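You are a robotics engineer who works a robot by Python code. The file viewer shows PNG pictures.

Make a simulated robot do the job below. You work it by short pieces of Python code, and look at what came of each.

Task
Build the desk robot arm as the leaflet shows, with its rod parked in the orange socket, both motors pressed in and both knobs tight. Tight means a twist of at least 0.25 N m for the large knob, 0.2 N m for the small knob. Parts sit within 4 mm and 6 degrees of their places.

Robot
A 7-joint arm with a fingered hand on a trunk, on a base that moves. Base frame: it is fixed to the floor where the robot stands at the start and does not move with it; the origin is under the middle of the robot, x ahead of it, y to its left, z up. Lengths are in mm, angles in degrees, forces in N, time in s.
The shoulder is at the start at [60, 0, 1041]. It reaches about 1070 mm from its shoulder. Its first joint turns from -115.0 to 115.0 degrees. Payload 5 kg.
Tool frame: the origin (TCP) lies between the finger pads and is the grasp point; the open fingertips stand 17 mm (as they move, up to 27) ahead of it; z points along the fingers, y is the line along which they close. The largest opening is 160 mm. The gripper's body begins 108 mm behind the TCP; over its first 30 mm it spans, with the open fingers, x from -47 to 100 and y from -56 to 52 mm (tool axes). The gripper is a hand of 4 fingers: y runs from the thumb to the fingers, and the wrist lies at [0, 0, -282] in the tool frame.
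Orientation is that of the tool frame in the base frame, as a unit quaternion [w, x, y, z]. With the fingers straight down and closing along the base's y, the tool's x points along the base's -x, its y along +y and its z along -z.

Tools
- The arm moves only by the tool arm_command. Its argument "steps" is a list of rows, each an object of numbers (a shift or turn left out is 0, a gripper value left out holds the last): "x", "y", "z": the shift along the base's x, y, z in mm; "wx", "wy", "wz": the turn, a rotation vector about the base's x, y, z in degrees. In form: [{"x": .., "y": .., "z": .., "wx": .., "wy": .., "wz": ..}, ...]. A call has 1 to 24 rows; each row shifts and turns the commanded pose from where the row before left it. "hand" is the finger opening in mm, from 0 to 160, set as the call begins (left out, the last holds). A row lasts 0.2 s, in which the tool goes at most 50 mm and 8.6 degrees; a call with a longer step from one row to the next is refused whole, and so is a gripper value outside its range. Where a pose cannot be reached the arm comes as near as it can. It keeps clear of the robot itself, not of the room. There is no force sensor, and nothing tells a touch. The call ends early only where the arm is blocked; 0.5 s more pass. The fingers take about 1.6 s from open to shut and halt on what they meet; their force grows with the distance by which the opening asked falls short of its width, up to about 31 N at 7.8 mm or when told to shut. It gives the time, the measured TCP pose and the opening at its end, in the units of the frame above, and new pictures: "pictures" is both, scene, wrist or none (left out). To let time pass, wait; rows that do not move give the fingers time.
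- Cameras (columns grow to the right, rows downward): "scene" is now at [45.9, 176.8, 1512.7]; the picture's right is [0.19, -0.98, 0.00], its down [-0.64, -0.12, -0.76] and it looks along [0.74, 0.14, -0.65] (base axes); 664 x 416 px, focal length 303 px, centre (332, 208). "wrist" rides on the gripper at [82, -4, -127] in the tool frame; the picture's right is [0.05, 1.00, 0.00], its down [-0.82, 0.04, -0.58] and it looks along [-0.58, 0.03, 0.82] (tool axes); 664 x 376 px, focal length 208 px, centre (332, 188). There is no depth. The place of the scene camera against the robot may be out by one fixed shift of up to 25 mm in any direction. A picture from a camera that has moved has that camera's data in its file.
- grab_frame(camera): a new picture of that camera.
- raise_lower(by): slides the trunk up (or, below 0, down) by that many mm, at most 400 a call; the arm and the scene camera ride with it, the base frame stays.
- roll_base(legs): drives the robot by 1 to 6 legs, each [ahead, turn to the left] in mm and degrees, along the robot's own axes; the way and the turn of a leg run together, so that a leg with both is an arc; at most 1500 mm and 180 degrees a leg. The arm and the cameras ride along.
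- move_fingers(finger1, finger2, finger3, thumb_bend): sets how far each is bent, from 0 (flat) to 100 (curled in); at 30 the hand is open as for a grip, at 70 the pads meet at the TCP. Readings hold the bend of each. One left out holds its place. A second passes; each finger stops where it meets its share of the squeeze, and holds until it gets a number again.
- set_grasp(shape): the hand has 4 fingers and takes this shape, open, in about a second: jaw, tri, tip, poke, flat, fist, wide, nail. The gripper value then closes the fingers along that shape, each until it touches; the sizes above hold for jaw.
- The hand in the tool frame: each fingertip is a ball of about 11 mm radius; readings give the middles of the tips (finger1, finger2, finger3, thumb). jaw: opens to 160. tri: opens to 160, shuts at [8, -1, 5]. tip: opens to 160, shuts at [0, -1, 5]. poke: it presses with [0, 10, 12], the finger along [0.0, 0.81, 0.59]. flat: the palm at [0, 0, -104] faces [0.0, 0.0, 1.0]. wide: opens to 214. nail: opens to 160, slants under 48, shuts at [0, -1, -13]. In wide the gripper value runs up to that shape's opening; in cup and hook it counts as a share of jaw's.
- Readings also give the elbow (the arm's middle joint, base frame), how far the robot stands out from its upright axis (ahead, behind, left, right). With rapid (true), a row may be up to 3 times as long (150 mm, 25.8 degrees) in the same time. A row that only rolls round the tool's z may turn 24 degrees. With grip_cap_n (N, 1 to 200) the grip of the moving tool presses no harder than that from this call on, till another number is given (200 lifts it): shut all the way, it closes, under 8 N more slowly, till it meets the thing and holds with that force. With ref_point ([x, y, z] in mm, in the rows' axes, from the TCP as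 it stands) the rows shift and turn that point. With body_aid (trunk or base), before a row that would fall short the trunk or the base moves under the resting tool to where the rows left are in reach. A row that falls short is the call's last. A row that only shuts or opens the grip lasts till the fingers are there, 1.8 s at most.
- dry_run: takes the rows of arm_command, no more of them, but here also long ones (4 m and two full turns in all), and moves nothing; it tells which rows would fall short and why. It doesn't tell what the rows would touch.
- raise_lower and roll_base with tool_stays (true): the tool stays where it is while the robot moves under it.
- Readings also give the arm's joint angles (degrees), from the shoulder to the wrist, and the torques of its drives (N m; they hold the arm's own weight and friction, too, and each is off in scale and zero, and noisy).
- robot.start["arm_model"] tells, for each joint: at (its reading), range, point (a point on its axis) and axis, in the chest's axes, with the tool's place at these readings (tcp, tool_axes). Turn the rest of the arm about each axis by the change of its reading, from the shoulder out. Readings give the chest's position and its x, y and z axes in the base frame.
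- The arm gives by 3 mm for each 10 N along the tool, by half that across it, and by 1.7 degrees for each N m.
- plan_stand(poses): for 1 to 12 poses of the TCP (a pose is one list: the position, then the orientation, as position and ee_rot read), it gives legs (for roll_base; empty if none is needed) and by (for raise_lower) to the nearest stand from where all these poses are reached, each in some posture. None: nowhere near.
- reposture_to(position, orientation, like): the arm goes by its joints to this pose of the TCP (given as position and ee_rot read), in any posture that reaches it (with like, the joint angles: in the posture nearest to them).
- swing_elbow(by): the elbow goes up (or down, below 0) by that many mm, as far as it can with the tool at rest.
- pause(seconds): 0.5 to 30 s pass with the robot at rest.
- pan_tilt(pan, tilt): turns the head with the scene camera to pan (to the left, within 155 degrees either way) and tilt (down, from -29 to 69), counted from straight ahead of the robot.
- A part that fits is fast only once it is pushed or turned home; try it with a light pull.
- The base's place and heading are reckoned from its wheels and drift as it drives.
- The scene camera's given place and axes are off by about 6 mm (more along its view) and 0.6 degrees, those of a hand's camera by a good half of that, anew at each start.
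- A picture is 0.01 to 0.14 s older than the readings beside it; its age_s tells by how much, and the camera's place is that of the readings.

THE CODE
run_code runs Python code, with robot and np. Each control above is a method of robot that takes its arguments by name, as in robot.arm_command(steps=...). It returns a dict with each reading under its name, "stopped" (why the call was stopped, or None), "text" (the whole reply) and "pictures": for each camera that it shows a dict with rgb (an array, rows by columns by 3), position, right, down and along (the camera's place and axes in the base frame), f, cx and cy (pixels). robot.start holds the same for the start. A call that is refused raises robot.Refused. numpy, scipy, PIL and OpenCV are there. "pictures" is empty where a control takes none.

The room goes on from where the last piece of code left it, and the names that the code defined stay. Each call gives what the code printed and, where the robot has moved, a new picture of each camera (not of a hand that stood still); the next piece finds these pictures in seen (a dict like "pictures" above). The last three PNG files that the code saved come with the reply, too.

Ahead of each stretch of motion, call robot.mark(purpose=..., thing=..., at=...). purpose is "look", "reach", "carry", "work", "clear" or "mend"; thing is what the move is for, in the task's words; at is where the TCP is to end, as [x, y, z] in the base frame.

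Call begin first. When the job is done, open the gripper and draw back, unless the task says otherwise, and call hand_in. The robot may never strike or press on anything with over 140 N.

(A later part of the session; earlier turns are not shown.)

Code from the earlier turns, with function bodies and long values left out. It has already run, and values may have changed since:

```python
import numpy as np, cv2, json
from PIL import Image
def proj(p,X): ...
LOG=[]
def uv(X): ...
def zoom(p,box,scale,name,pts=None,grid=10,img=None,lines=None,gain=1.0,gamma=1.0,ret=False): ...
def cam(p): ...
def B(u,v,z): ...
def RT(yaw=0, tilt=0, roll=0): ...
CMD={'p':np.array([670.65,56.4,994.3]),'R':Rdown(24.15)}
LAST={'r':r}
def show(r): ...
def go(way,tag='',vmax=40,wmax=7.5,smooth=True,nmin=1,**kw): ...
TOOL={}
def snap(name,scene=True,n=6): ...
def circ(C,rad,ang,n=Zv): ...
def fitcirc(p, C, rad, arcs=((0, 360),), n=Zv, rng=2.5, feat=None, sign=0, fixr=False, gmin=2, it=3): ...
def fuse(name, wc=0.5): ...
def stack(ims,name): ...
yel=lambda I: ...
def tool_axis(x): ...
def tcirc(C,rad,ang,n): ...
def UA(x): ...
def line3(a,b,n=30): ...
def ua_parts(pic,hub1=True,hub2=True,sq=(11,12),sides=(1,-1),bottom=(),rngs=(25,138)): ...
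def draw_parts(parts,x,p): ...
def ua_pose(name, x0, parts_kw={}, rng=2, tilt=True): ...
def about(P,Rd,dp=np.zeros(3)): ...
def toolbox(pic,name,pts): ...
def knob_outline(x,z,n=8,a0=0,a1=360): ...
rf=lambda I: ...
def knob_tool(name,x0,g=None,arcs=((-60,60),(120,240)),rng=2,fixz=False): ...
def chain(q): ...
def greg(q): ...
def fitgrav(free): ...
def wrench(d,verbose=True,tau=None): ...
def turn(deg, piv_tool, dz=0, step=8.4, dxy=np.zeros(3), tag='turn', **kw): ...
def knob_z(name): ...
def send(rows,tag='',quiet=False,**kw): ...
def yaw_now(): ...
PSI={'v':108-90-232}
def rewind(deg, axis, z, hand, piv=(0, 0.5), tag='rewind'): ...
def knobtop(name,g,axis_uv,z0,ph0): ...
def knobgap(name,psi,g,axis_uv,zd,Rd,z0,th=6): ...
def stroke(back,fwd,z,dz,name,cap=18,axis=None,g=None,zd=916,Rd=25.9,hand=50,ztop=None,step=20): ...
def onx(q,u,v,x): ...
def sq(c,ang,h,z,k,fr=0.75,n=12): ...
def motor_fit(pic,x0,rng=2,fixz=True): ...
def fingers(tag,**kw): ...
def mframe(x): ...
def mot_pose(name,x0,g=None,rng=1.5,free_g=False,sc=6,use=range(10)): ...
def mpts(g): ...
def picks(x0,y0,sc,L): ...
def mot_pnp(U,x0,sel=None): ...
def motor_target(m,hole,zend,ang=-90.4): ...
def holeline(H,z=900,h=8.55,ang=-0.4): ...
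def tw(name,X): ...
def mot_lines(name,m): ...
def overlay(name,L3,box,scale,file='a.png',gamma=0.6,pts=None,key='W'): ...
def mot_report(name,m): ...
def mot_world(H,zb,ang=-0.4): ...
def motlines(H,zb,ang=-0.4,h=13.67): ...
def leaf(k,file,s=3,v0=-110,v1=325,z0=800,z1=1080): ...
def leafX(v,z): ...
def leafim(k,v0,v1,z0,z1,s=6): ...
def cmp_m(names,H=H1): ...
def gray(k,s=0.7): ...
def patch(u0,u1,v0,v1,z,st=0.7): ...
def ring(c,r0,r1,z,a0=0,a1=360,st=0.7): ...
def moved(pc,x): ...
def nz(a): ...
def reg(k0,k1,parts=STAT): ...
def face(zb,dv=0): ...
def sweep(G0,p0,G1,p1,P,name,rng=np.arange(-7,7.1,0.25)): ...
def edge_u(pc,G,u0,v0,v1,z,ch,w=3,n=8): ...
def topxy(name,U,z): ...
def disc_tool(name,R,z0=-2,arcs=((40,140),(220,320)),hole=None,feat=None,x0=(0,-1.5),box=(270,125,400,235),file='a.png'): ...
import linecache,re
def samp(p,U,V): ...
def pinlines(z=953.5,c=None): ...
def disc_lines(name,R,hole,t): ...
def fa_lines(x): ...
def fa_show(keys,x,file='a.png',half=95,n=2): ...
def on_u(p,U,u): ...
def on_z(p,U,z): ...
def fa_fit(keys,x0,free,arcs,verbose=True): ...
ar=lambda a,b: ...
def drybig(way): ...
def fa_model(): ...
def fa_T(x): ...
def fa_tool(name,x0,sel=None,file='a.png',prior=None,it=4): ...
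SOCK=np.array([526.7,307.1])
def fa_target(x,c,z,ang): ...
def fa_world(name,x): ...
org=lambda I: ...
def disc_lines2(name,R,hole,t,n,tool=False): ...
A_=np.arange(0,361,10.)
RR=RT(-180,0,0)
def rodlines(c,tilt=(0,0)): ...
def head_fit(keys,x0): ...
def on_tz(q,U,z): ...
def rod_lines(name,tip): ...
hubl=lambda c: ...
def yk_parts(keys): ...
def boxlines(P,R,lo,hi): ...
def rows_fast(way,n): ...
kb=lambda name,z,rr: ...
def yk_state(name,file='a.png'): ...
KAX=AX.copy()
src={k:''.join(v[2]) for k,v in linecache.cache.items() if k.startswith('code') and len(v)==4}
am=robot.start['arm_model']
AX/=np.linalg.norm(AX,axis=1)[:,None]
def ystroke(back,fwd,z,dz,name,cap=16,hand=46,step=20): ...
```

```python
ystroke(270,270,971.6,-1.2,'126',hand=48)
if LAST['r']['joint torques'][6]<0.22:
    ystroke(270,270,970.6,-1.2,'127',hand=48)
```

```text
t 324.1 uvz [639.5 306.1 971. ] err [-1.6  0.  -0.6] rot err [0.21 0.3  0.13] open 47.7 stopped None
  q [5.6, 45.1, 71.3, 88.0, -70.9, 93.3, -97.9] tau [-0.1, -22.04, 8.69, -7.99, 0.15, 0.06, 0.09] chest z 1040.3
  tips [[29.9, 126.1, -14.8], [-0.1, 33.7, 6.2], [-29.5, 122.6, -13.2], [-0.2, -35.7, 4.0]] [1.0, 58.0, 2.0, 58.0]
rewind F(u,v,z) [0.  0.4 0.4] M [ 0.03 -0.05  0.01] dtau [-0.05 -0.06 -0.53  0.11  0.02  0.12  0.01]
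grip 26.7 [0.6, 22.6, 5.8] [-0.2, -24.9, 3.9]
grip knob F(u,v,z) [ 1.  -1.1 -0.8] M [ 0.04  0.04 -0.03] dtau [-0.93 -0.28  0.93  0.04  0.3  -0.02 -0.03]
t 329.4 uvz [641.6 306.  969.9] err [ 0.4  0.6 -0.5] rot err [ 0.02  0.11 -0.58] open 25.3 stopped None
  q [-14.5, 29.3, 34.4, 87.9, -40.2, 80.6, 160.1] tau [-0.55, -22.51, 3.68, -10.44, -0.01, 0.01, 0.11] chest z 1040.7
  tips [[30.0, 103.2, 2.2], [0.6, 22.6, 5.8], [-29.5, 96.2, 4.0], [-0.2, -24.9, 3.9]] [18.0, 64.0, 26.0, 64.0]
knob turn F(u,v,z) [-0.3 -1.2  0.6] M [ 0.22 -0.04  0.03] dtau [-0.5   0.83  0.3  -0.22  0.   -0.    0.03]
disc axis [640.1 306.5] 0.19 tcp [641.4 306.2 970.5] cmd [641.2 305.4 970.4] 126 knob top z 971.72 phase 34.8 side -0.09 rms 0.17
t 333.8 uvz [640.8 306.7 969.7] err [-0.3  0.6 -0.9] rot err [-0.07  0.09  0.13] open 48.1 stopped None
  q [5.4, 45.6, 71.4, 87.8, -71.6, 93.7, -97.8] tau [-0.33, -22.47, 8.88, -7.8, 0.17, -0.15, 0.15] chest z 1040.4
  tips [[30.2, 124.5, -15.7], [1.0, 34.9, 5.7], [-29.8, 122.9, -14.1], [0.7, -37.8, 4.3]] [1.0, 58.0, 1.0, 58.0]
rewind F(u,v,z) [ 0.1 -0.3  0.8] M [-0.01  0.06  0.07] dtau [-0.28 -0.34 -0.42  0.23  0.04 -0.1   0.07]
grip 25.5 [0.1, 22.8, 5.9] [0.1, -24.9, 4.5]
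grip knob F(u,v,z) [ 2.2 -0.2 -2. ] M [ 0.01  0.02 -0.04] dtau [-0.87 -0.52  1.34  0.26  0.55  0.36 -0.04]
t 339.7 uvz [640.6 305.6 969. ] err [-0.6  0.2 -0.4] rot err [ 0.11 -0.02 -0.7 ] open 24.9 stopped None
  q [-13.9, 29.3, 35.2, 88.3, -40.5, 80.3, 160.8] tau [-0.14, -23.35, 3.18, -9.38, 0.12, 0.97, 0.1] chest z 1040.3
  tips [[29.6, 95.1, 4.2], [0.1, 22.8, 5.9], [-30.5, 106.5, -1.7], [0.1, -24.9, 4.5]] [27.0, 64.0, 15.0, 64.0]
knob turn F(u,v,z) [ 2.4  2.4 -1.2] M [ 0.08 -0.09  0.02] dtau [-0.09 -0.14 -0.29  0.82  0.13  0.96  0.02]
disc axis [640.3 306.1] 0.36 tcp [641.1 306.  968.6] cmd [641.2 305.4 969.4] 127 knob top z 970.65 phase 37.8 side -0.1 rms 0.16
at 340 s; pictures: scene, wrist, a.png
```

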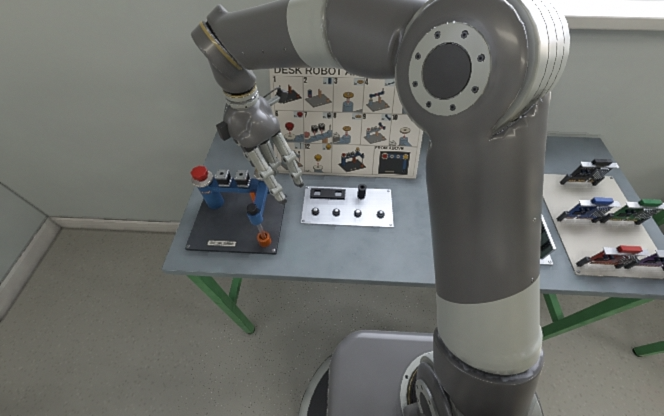

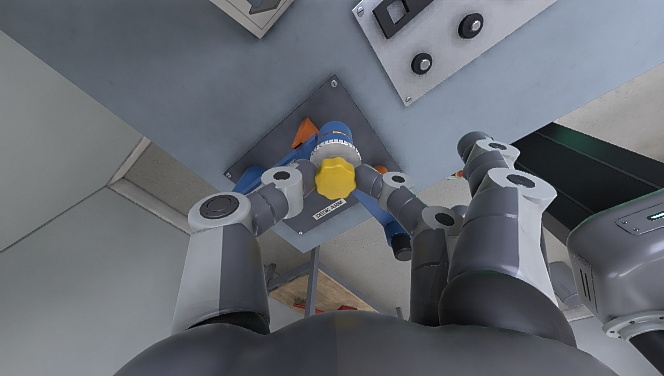

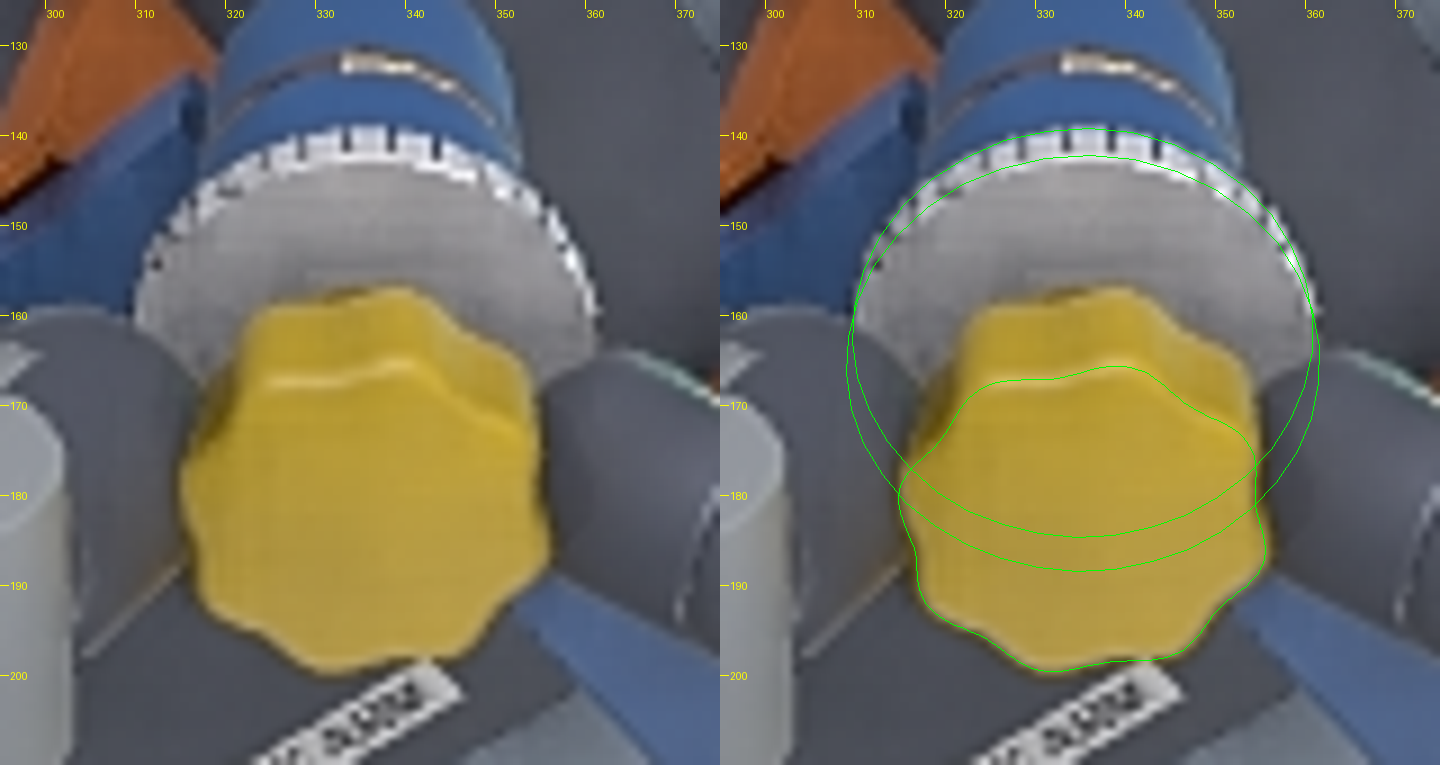

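```python
def tq(): return LAST['r']['joint torques'][6]-0.08
def half(deg,dz):
    r=turn(deg,(0,-0.5),dz=dz,step=20,tag='knob turn',rapid=True,quiet=True);PSI['v']-=deg;print('  psi',PSI['v'],'twist',round(tq(),2),'open',r['opening'],'j7',r['joint angles'][6])
ystroke(236,118,969.8,-0.55,'128',hand=48);print('twist',tq())
if tq()<0.12:
    half(118,-0.55);snap('129',scene=False);fuse('129',0.3);yk_state('129')
```

```text
t 343.8 uvz [640.1 305.2 969.5] err [-1.3 -1.1 -0.3] rot err [-0.11 -0.04  0.07] open 48.6 stopped None
  q [4.8, 44.1, 69.4, 88.2, -69.4, 92.2, -64.0] tau [-0.59, -22.71, 8.84, -8.02, 0.04, -0.12, 0.05] chest z 1040.7
  tips [[29.8, 121.4, -12.3], [-0.2, 34.0, 6.1], [-29.3, 124.7, -15.5], [0.3, -35.9, 4.4]] [3.0, 58.0, 2.0, 58.0]
rewind F(u,v,z) [ 0.5 -0.1  0. ] M [ 0.1   0.15 -0.03] dtau [-0.54 -0.65 -0.13  0.29 -0.04 -0.   -0.03]
grip 28.1 [0.2, 22.3, 6.1] [0.1, -25.7, 3.3]
grip knob F(u,v,z) [ 0.4  1.8 -1.6] M [-0.12  0.2  -0.04] dtau [ 1.06 -1.12  0.12  0.08 -0.23  0.09 -0.03]
t 347.3 uvz [640.5 306.3 968.8] err [-1.5  0.6 -0.4] rot err [-0.07 -0.09 -0.9 ] open 27.9 stopped None
  q [-1.1, 36.8, 56.5, 88.0, -56.7, 86.0, 50.7] tau [0.72, -23.43, 6.83, -8.56, 0.03, 0.59, 0.1] chest z 1040.4
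  tips [[30.0, 93.2, 5.5], [0.2, 22.3, 6.1], [-30.2, 94.7, 4.6], [0.1, -25.7, 3.3]] [27.0, 64.0, 26.0, 63.0]
knob turn F(u,v,z) [ 2.5  3.  -1.9] M [-0.09  0.15  0.02] dtau [ 0.77 -1.01  0.16  0.86  0.15  0.75  0.02]
disc axis [640.8 304.8] 0.37 tcp [641.1 306.3 968.8] cmd [642.  305.7 969.2] 128 knob top z 969.87 phase 10.9 side -0.16 rms 0.17
twist 0.020000000000000004
knob turn F(u,v,z) [-1.5 -1.5 -0.2] M [ 0.1  -0.16  0.06] dtau [-0.3   0.28 -0.02 -1.04 -0.01 -0.26  0.05]
  psi -221 twist 0.05 open 28.0 j7 161.8
disc axis [639.6 306.1] 0.39 tcp [640.2 305.2 968. ] cmd [641.2 305.4 968.7] 129 knob top z 969.96 phase 27.9 side -0.3 rms 0.15
at 349 s; pictures: scene, wrist, a.png
```

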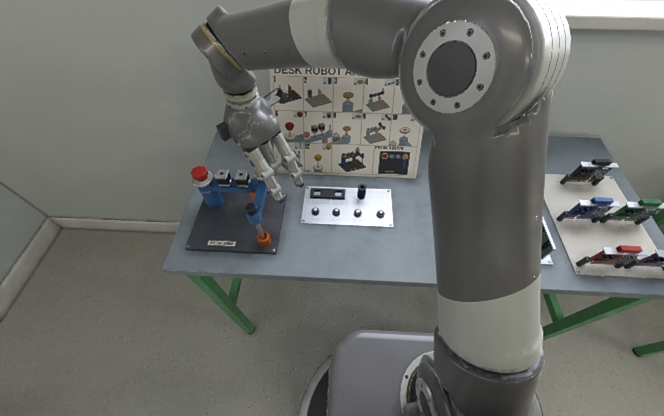

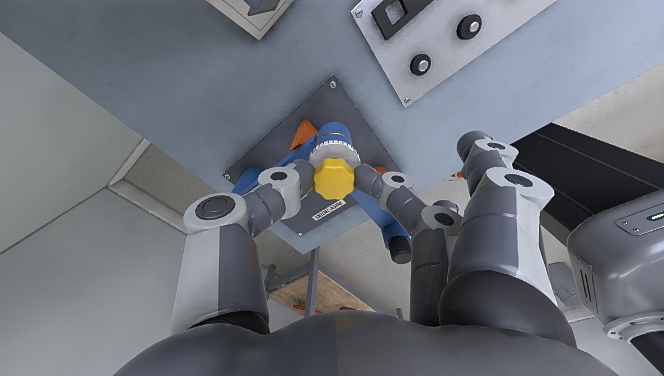

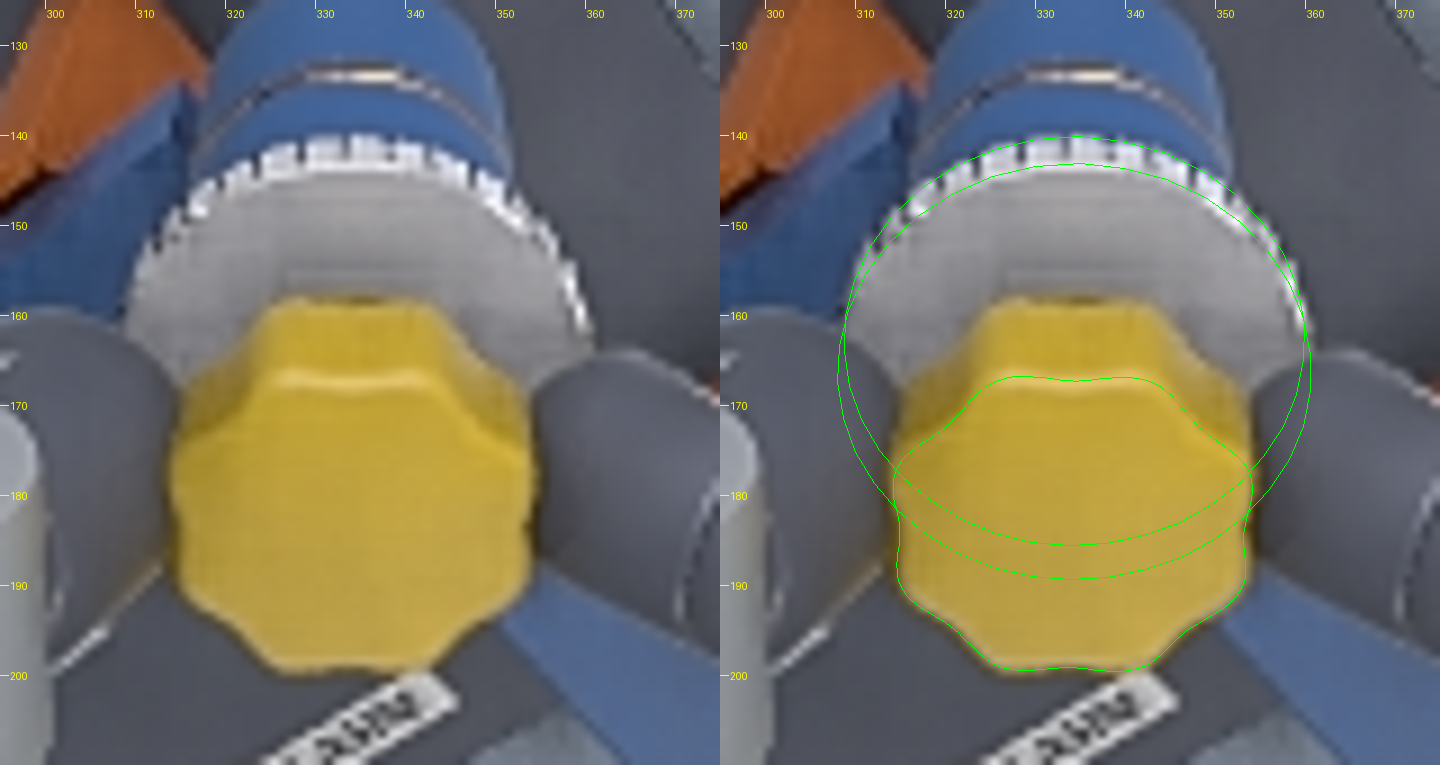

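```python
ystroke(271,135,969.0,-0.55,'130',hand=48,cap=18);print('twist',tq())
if tq()<0.12:
    half(136,-0.55);snap('131',scene=False);fuse('131',0.3);yk_state('131')
```

```text
t 353.5 uvz [639.4 305.3 967.4] err [-1.7 -0.8 -1.6] rot err [ 0.18  0.14 -0.46] open 48.9 stopped None
  q [6.0, 46.4, 72.7, 88.4, -72.9, 93.9, -97.3] tau [-0.44, -22.68, 9.45, -8.31, 0.22, 0.0, 0.12] chest z 1040.5
  tips [[30.0, 124.0, -15.2], [-0.2, 33.8, 6.5], [-29.6, 124.0, -14.1], [0.2, -37.7, 4.5]] [2.0, 58.0, 1.0, 58.0]
rewind F(u,v,z) [-0.1 -0.2 -0.9] M [ 0.06 -0.09  0.05] dtau [-0.39 -0.63 -0.07 -0.43  0.09  0.06  0.04]
grip 28.0 [0.2, 21.5, 5.9] [0.2, -26.2, 3.5]
grip knob F(u,v,z) [-0.5  0.8 -2.2] M [-0.06 -0.11 -0.06] dtau [ 0.44 -1.07  0.1  -0.75 -0.08  0.02 -0.07]
t 357.0 uvz [641.4 306.3 967.9] err [-0.6  0.5 -0.5] rot err [-0.06 -0.1  -0.63] open 27.6 stopped None
  q [-0.1, 37.9, 58.6, 88.1, -58.7, 86.7, 33.3] tau [0.89, -23.16, 7.06, -8.13, 0.13, 0.63, 0.17] chest z 1040.5
  tips [[30.3, 95.6, 4.4], [0.2, 21.5, 5.9], [-29.7, 95.2, 4.5], [0.2, -26.2, 3.5]] [27.0, 64.0, 27.0, 63.0]
knob turn F(u,v,z) [ 2.8  3.1 -1.3] M [-0.14  0.16  0.08] dtau [ 0.94 -0.79 -0.    1.16  0.23  0.81  0.09]
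disc axis [641.2 304.8] 0.36 tcp [641.4 306.3 968.1] cmd [642.  305.8 968.4] 130 knob top z 969.46 phase 31.7 side 0.09 rms 0.19
twist 0.09000000000000001
knob turn F(u,v,z) [-0.  -2.7 -1.8] M [ 0.04 -0.03  0.48] dtau [-0.63 -0.74  1.01 -1.33  0.58 -0.03  0.48]
  psi -221 twist 0.48 open 26.4 j7 161.0
disc axis [639.6 305.5] 0.37 tcp [640.  305.1 967.7] cmd [641.2 305.4 967.9] 131 knob top z 969.89 phase 14.5 side -0.33 rms 0.19
at 359 s; pictures: scene, wrist, a.png
```

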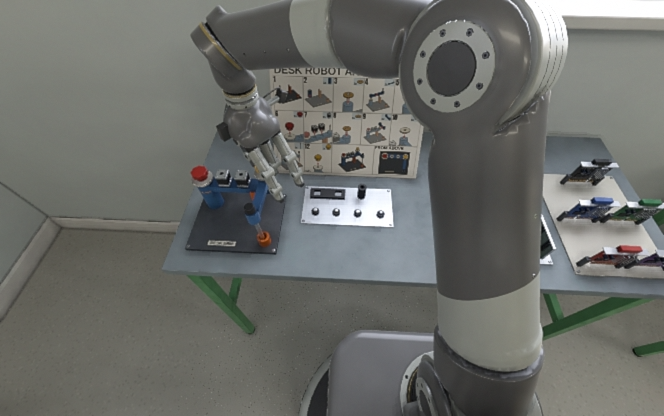

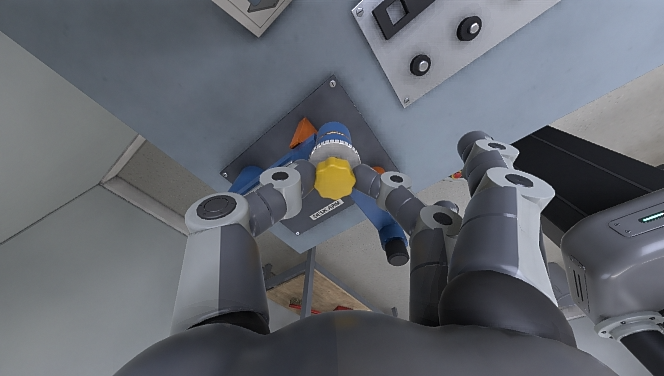

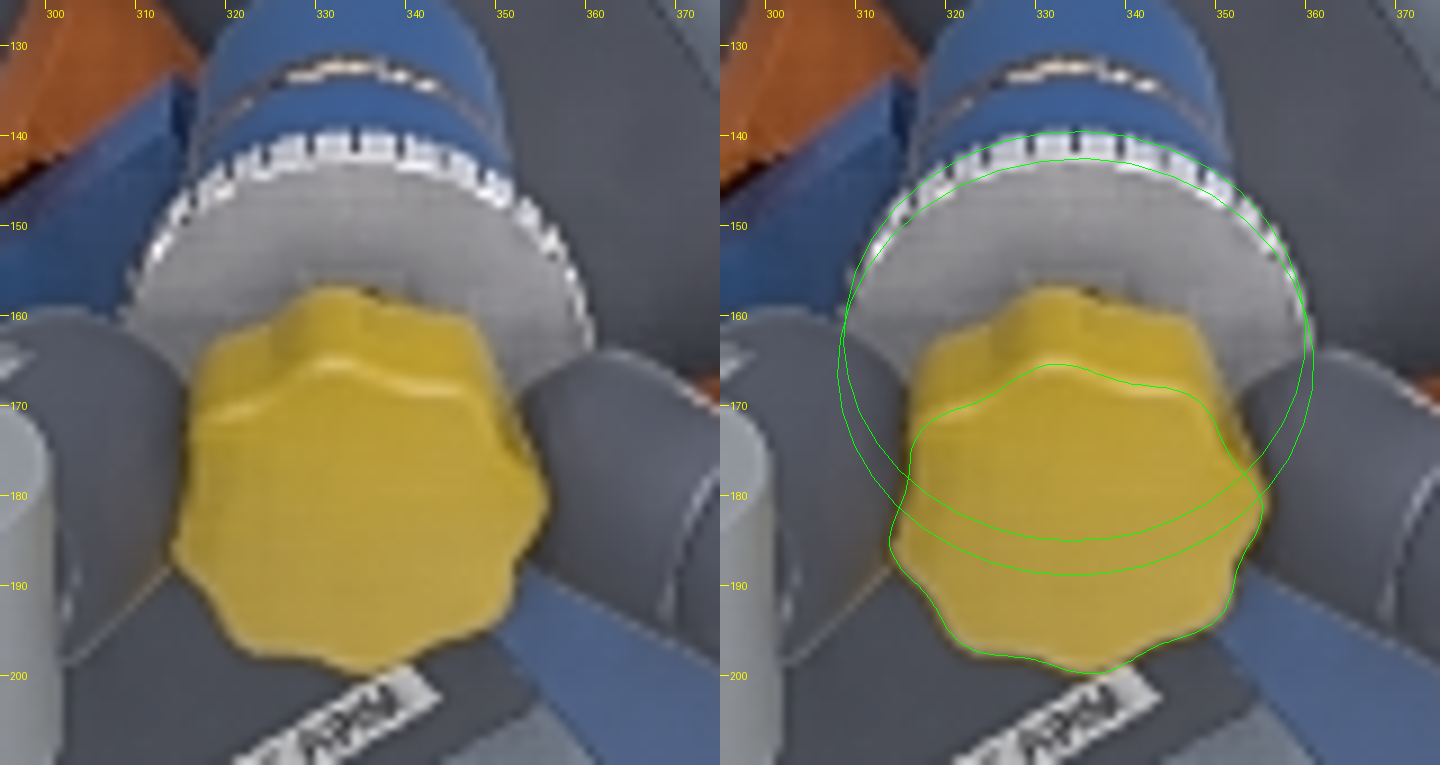

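```python
robot.mark(purpose='clear',thing='yellow knob',at=list(B(641,290,1030)))
r=send([dict(x=0)]*2,'release yellow',hand=52,grip_cap_n=200);wrench(r)
snap('132');fuse('132',0.3);yk_state('132',file='c.png')
def rodpos(k,z=963.0,c0=(526,308)):
    pc=cam(k);cp=uv(np.array(pc['position']));a=np.degrees(np.arctan2(c0[1]-cp[1],c0[0]-cp[0]))
    C_,rad,rms,E=fitcirc(pc,B(*c0,z),10.7,arcs=((a-85,a+85),),fixr=True,rng=4);return uv(C_),round(rms,2)
for k in ['W117','W118','W122','W123','W124','W125','W127','W129','W131','W132']: print(k,rodpos(k))
ims=[]
for k in ['S118','S132']:
    pc=cam(k);ims.append(zoom(pc,(230,185,290,255),11,'',gamma=0.8,ret=True,lines=[proj(pc,circ(B(526,307.5,z),rr,A_)) for z,rr in ((963,10.7),(946,13.7),(835.5,15))]))
im=Image.new('RGB',(ims[0].width*2,ims[0].height))
for i,a in enumerate(ims): im.paste(a,(i*a.width,0))
im.save('a.png')
ims=[]
for k in ['W125','W129','W132']:
    pc=cam(k);ims.append(zoom(pc,(350,160,430,280),7,'',gamma=0.7,ret=True,lines=[proj(pc,circ(B(526,307.5,z),rr,A_)) for z,rr in ((963,10.7),(946,13.7),(835.5,15))]))
im=Image.new('RGB',(ims[0].width*3,ims[0].height))
for i,a in enumerate(ims): im.paste(a,(i*a.width,0))
im.save('b.png')
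```

```text
t 360.5 uvz [639.6 305.5 967.6] err [-1.6  0.1 -0.3] rot err [-0.21  0.15 -0.36] open 51.9 stopped None
  q [-12.1, 30.4, 38.2, 88.0, -42.7, 81.3, 161.6] tau [0.03, -22.96, 3.77, -10.02, 0.05, 0.02, 0.07] chest z 1040.2
  tips [[30.3, 118.9, -10.5], [-0.1, 37.6, 6.1], [-29.8, 124.0, -14.2], [-0.1, -37.5, 3.8]] [5.0, 57.0, 2.0, 57.0]
release yellow F(u,v,z) [-0.1  0.1  0.3] M [-0.07 -0.07 -0.01] dtau [ 0.08  0.2  -0.14  0.06  0.06 -0.01 -0.01]
disc axis [640.1 305.6] 0.2 tcp [640.2 305.9 967.9] cmd [641.2 305.4 967.9] 132 knob top z 969.78 phase 14.9 side -0.17 rms 0.16
W117 (array([525.5, 306.4, 963. ]), 0.18)
W118 (array([525. , 306.6, 963. ]), 0.16)
W122 (array([526. , 306.8, 963. ]), 0.19)
W123 (array([525.9, 307. , 963. ]), 0.18)
W124 (array([523.9, 307.5, 963. ]), 0.21)
W125 (array([522.6, 307.8, 963. ]), 0.22)
W127 (array([523.8, 307.8, 963. ]), 0.32)
W129 (array([521.1, 311.4, 963. ]), 0.2)
W131 (array([533.7, 305.9, 963. ]), 0.62)
W132 (array([519.9, 313.6, 963. ]), 0.24)
at 361 s; pictures: scene, wrist, c.png, a.png, b.png
```

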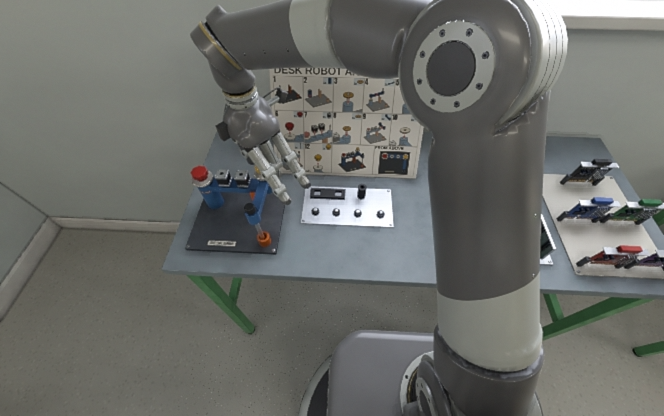

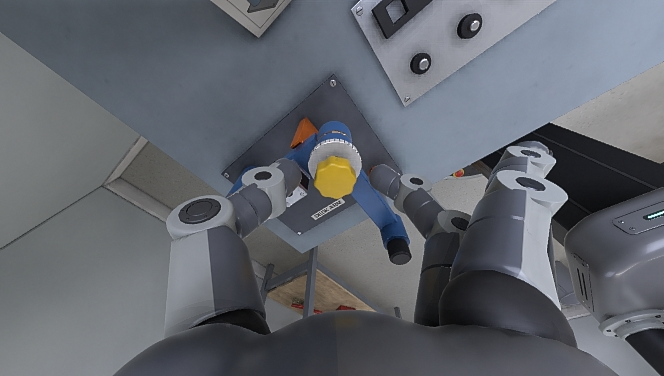

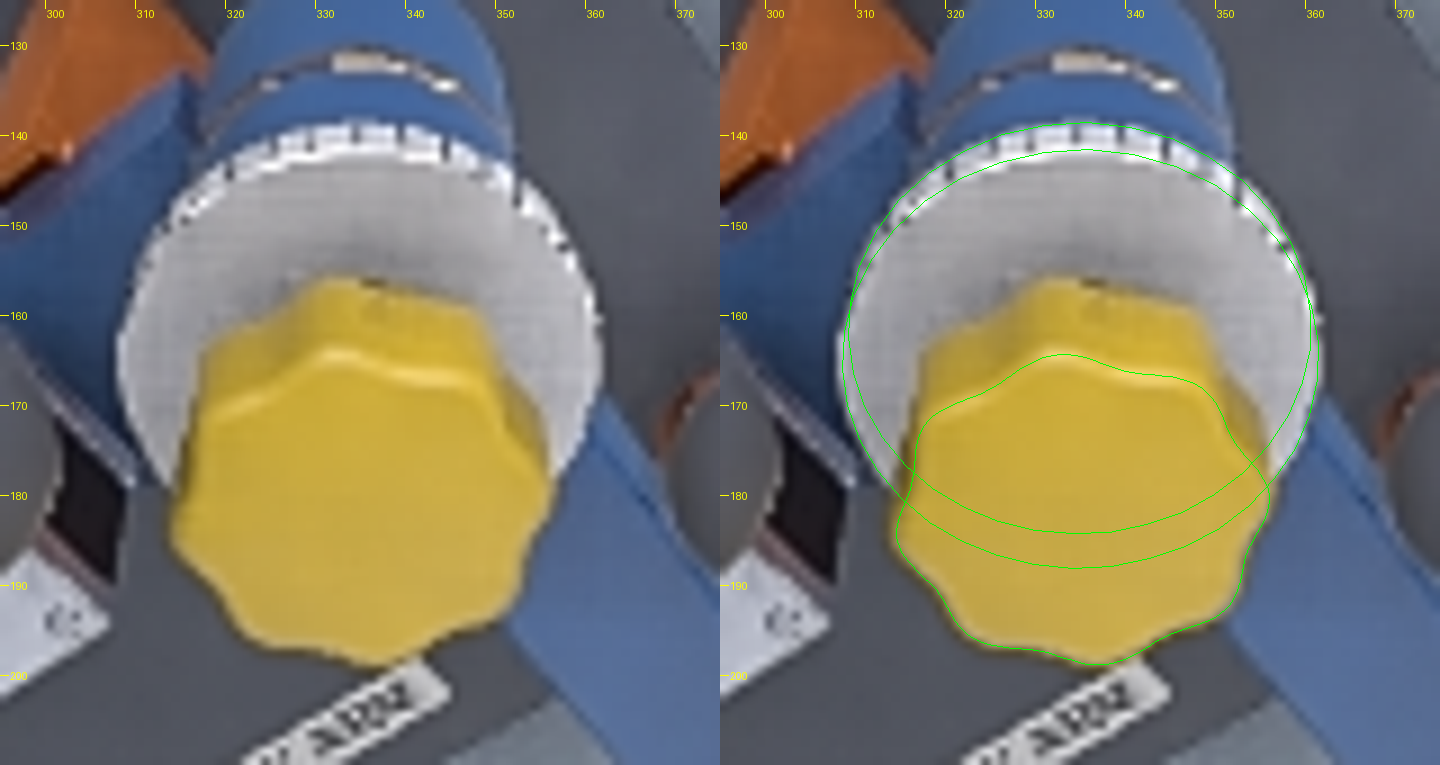

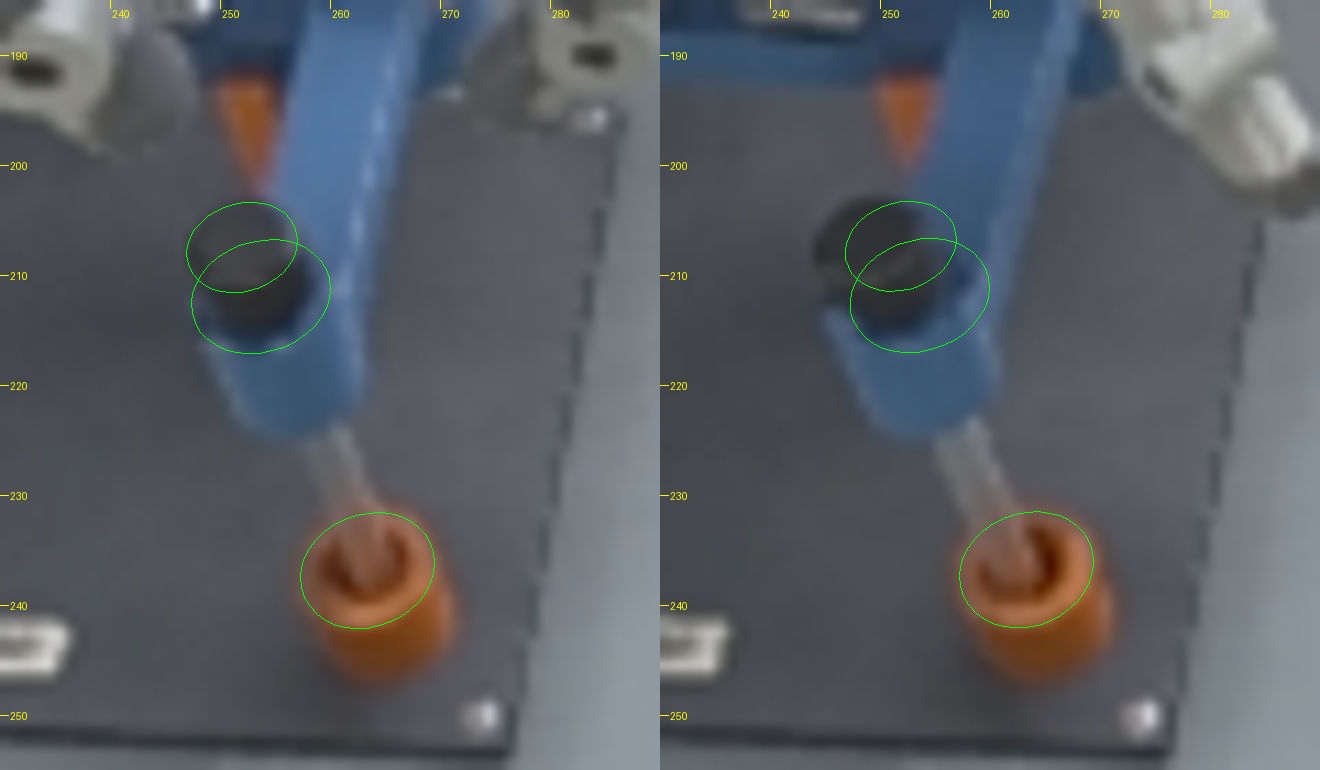

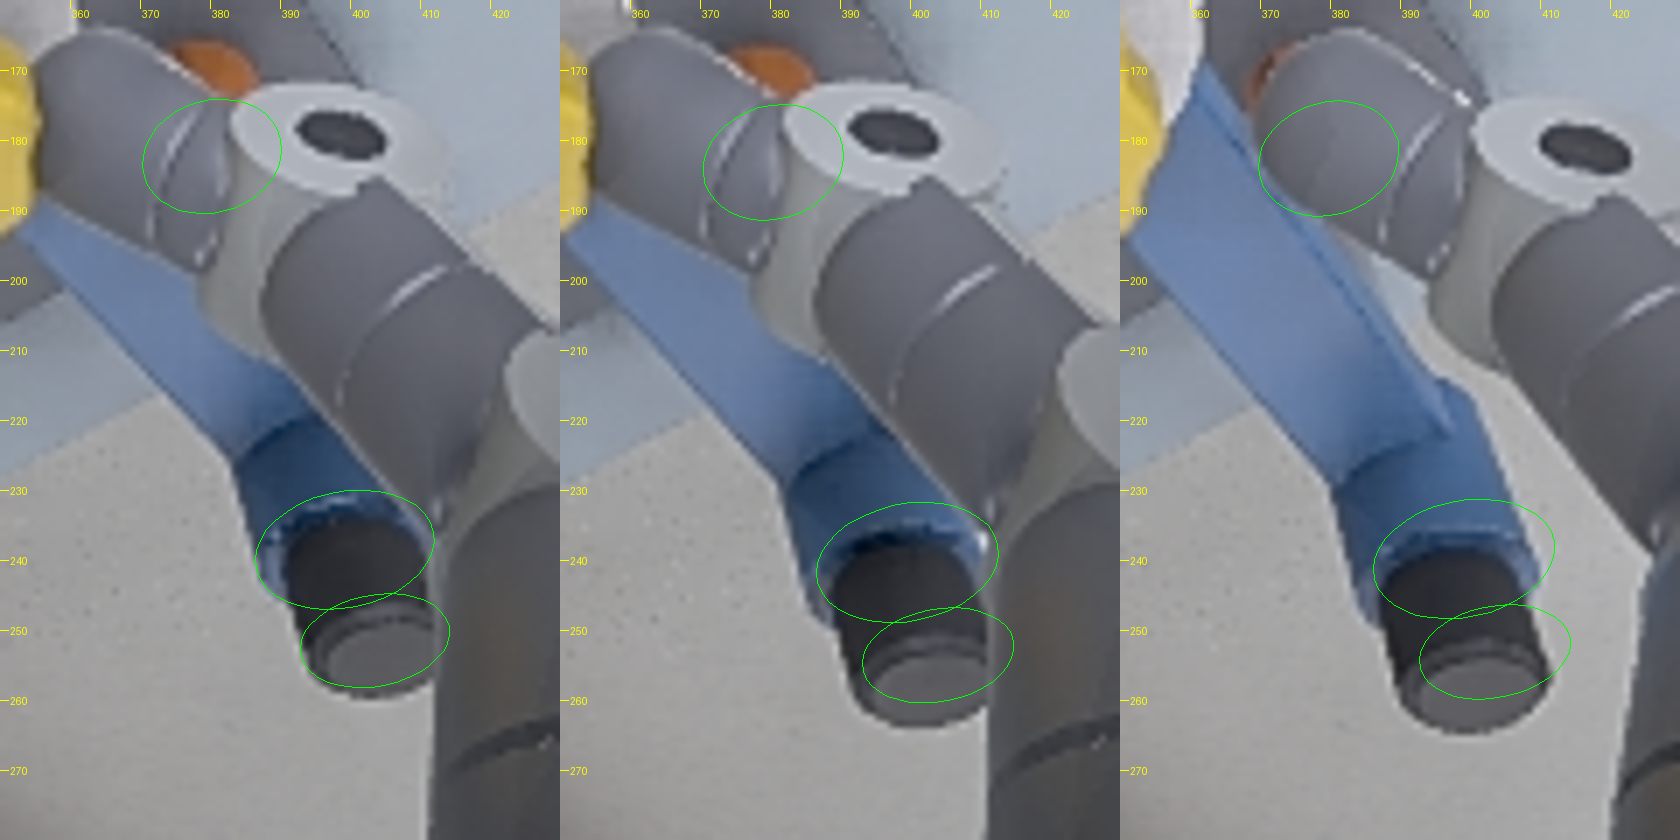

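```python
c=uv(CMD['p'])
robot.mark(purpose='mend',thing='forearm (back in line over the orange socket)',at=list(B(526.3,307,943)))
r=go([(B(c[0],c[1],995),None),(B(600,308,1008),RT(-205,0,0)),(B(535,311,1005),RT(-183,0,0)),(B(526.5,311.5,988),RR)],'over small hub',vmax=26)
PSI['v']=-180
wrench(r);snap('133');fuse('133',0.3)
print(rodpos('W133',c0=(526,312)),'tcp-cmd',uv(TOOL['133']['fp'])-uv(TOOL['133']['cp']))
pc=cam('W133');Ch,rad,rms,E=fitcirc(pc,B(526,312,946),13.7,arcs=((-60,60),(60,100),(260,300)),fixr=True,rng=3);print('hub',uv(Ch),rms)
overlay('133',[circ(Ch,13.7,A_),circ(B(*SOCK,835.5),15,A_)],(300,100,370,200),9)
```

```text
t 362.6 uvz [524.6 311.8 986.8] err [-1.9  0.3 -1.2] rot err [-0.01 -0.47 -0.55] open 51.9 stopped None
  q [-7.3, 19.1, 49.7, 102.9, -38.0, 77.1, 130.8] tau [0.74, -16.56, 2.79, -10.33, 0.01, 0.06, 0.14] chest z 1040.7
  tips [[30.3, 125.5, -15.2], [-0.1, 37.6, 6.1], [-29.8, 124.0, -14.2], [-0.1, -37.5, 3.8]] [2.0, 57.0, 2.0, 57.0]
over small hub F(u,v,z) [-0.4  0.5 -0.3] M [-0.12 -0.18  0.07] dtau [ 0.79  0.16 -0.18 -0.16  0.1   0.08  0.06]
(array([523.2, 311.9, 963. ]), 0.18) tcp-cmd [-1.4  0.2 -0.4]
hub [524.4 311.9 946. ] 0.6952758041997533
at 363 s; pictures: scene, wrist, a.png
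```

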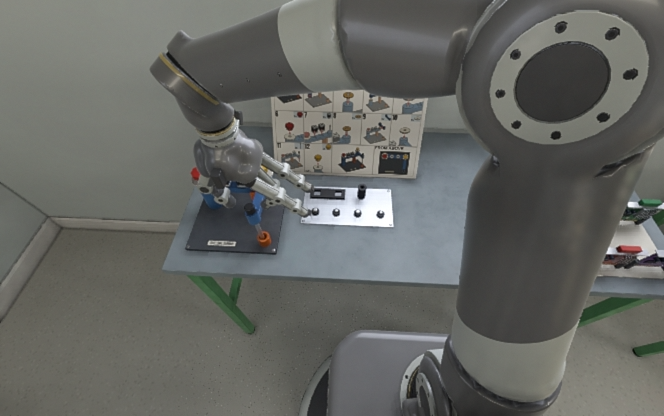

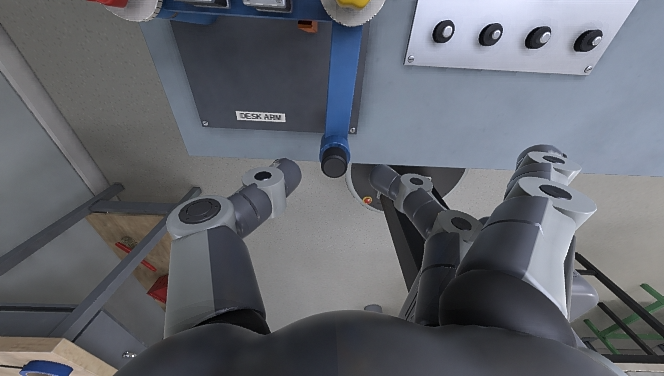

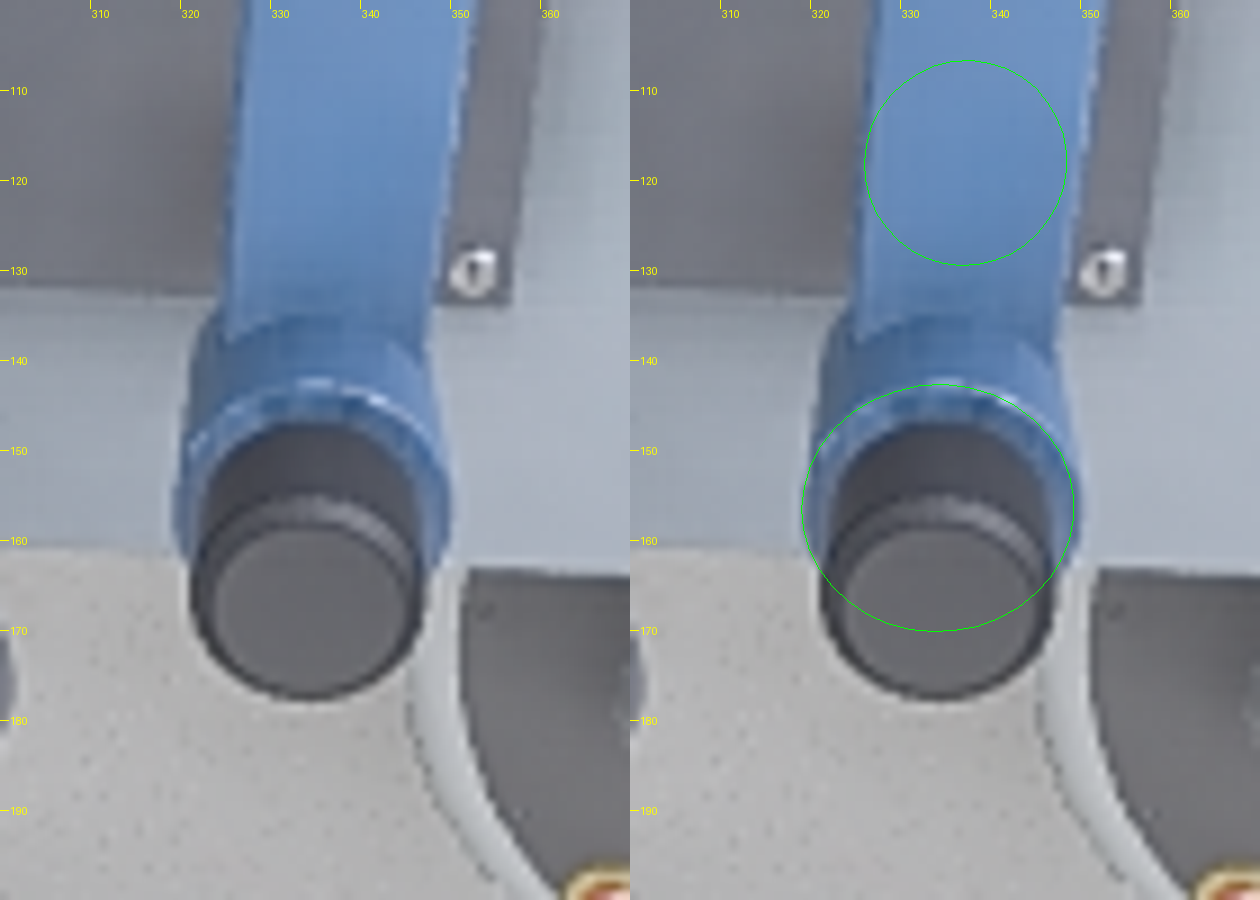

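```python
import inspect
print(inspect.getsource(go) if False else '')
print(CMD['p'], uv(CMD['p']))
r=LAST['r']
print({k:(v if k not in('pictures','text') else '') for k,v in r.items()})
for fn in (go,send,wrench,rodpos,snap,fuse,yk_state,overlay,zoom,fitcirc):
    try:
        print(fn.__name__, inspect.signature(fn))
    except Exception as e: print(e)
```

```text
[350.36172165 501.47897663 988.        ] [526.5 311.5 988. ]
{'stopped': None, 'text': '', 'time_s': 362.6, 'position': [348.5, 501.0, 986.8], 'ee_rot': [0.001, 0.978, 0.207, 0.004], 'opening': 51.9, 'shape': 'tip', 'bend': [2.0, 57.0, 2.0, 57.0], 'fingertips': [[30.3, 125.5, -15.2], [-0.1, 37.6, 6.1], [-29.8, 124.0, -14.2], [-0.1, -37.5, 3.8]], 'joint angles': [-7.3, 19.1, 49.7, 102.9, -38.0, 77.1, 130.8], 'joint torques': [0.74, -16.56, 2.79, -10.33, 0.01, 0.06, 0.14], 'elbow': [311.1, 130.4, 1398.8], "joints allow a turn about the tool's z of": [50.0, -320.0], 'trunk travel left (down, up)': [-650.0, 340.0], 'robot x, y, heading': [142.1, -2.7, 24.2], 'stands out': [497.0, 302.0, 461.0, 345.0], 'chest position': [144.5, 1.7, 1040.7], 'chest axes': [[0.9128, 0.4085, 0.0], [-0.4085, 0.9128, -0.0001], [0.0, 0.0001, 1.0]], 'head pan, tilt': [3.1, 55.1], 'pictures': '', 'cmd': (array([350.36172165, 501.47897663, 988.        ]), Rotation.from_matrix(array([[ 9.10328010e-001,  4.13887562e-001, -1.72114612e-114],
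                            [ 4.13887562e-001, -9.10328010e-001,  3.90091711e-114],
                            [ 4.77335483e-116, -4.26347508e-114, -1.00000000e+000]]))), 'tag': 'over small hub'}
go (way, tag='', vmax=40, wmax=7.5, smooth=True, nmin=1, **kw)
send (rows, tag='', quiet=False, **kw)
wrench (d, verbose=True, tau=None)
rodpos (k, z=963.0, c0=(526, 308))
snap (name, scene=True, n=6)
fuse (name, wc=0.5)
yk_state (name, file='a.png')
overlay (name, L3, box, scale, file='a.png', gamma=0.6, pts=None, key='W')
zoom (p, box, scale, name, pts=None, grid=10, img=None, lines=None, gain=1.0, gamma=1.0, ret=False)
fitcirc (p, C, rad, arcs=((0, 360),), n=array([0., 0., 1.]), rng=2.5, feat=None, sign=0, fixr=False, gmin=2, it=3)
at 363 s; pictures: none, as the robot has not moved
```

```python
snap('134')
print(rodpos('W134',c0=(525,312)))
from PIL import Image
Image.fromarray(cam('W134')['rgb'].astype(np.uint8)).resize((1328,752),Image.LANCZOS).save('a.png')
Image.fromarray(cam('S134')['rgb'].astype(np.uint8)).resize((1328,832),Image.LANCZOS).save('b.png')
print(wrench(LAST['r']))
```

```text
(array([522.2, 312. , 963. ]), 0.18)
over small hub F(u,v,z) [-0.4  0.5 -0.3] M [-0.12 -0.18  0.07] dtau [ 0.79  0.16 -0.18 -0.16  0.1   0.08  0.06]
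(array([-0.5481716 ,  0.25808786, -0.32966031]), array([-0.03544114, -0.21407535,  0.06739251]))
at 363 s; pictures: a.png, b.png
```

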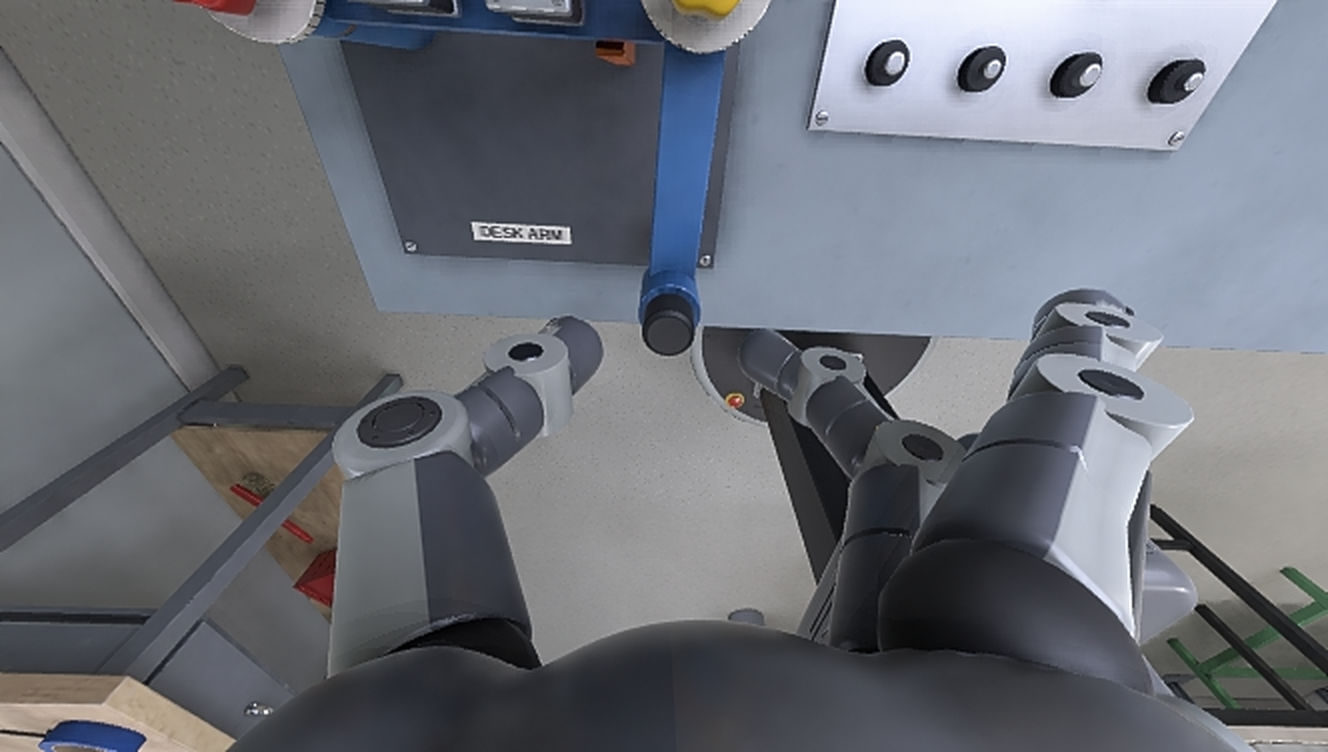

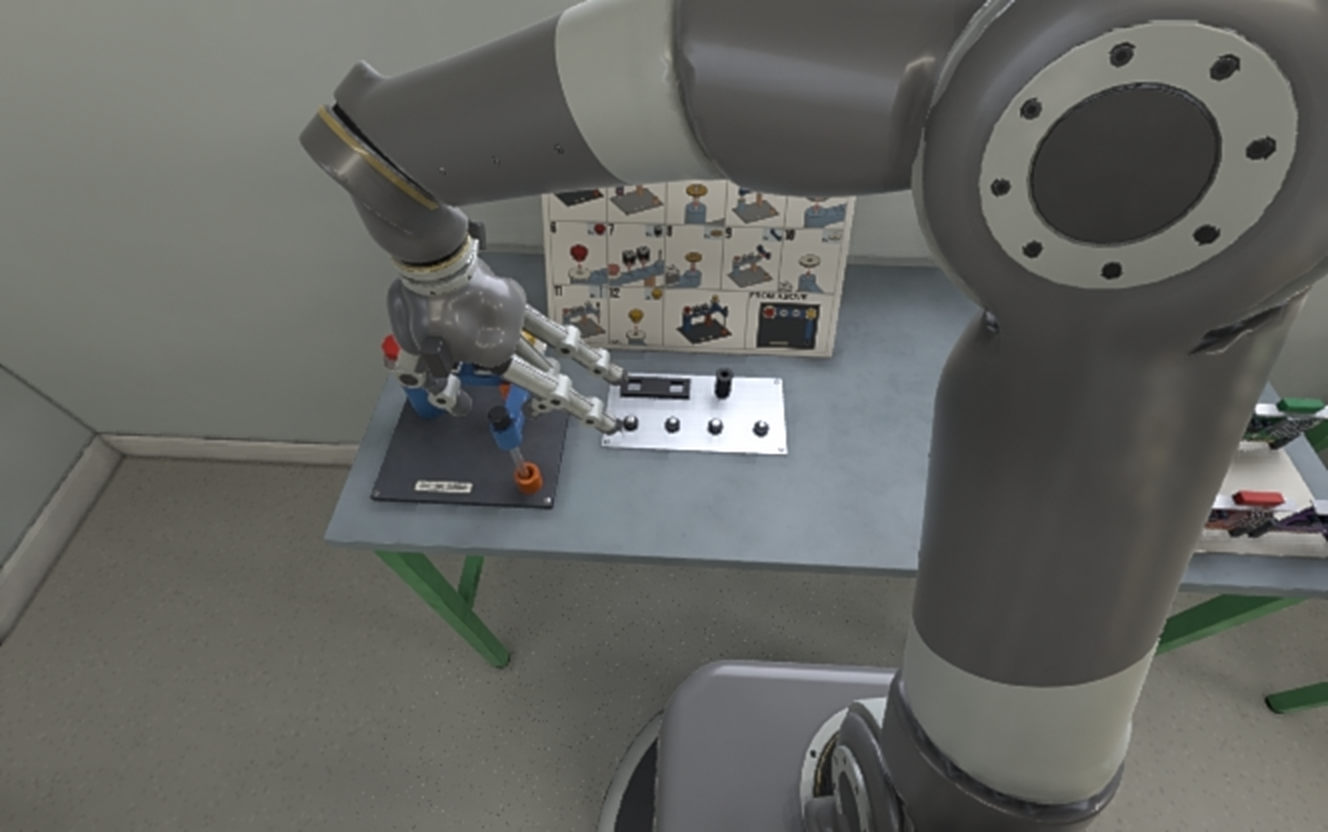

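```python
robot.mark(purpose="mend",thing="forearm",at=list(B(526.0,311.5,943.5)))
r=go([(B(526.0,311.5,943.5),RR)],'down round small hub',vmax=14)
wrench(r)
snap('135')
print(uv(np.array(r['position'])), rodpos('W135',c0=(524,312)), rodpos('W135',z=965,c0=(524,312)))
Image.fromarray(cam('W135')['rgb'].astype(np.uint8)).resize((1328,752),Image.LANCZOS).save('a.png')
```

```text
t 364.0 uvz [524.6 312.1 940.2] err [-1.4  0.6 -3.3] rot err [-0.18 -0.27 -0.68] open 51.9 stopped None
  q [-7.8, 22.8, 49.6, 106.3, -39.7, 70.7, 136.3] tau [0.35, -17.84, 3.74, -9.34, 0.01, -0.08, 0.12] chest z 1040.3
  tips [[30.3, 125.5, -15.2], [-0.1, 37.6, 6.1], [-29.8, 124.0, -14.2], [-0.1, -37.5, 3.8]] [2.0, 57.0, 2.0, 57.0]
down round small hub F(u,v,z) [0.3 0.2 0.1] M [-0.16  0.05  0.04] dtau [ 0.4  -0.26  0.13  0.24  0.09 -0.07  0.04]
[524.6 312.1 940.2] (array([522. , 312.8, 963. ]), 0.19) (array([523.9, 313. , 965. ]), 0.17)
at 364 s; pictures: scene, wrist, a.png
```

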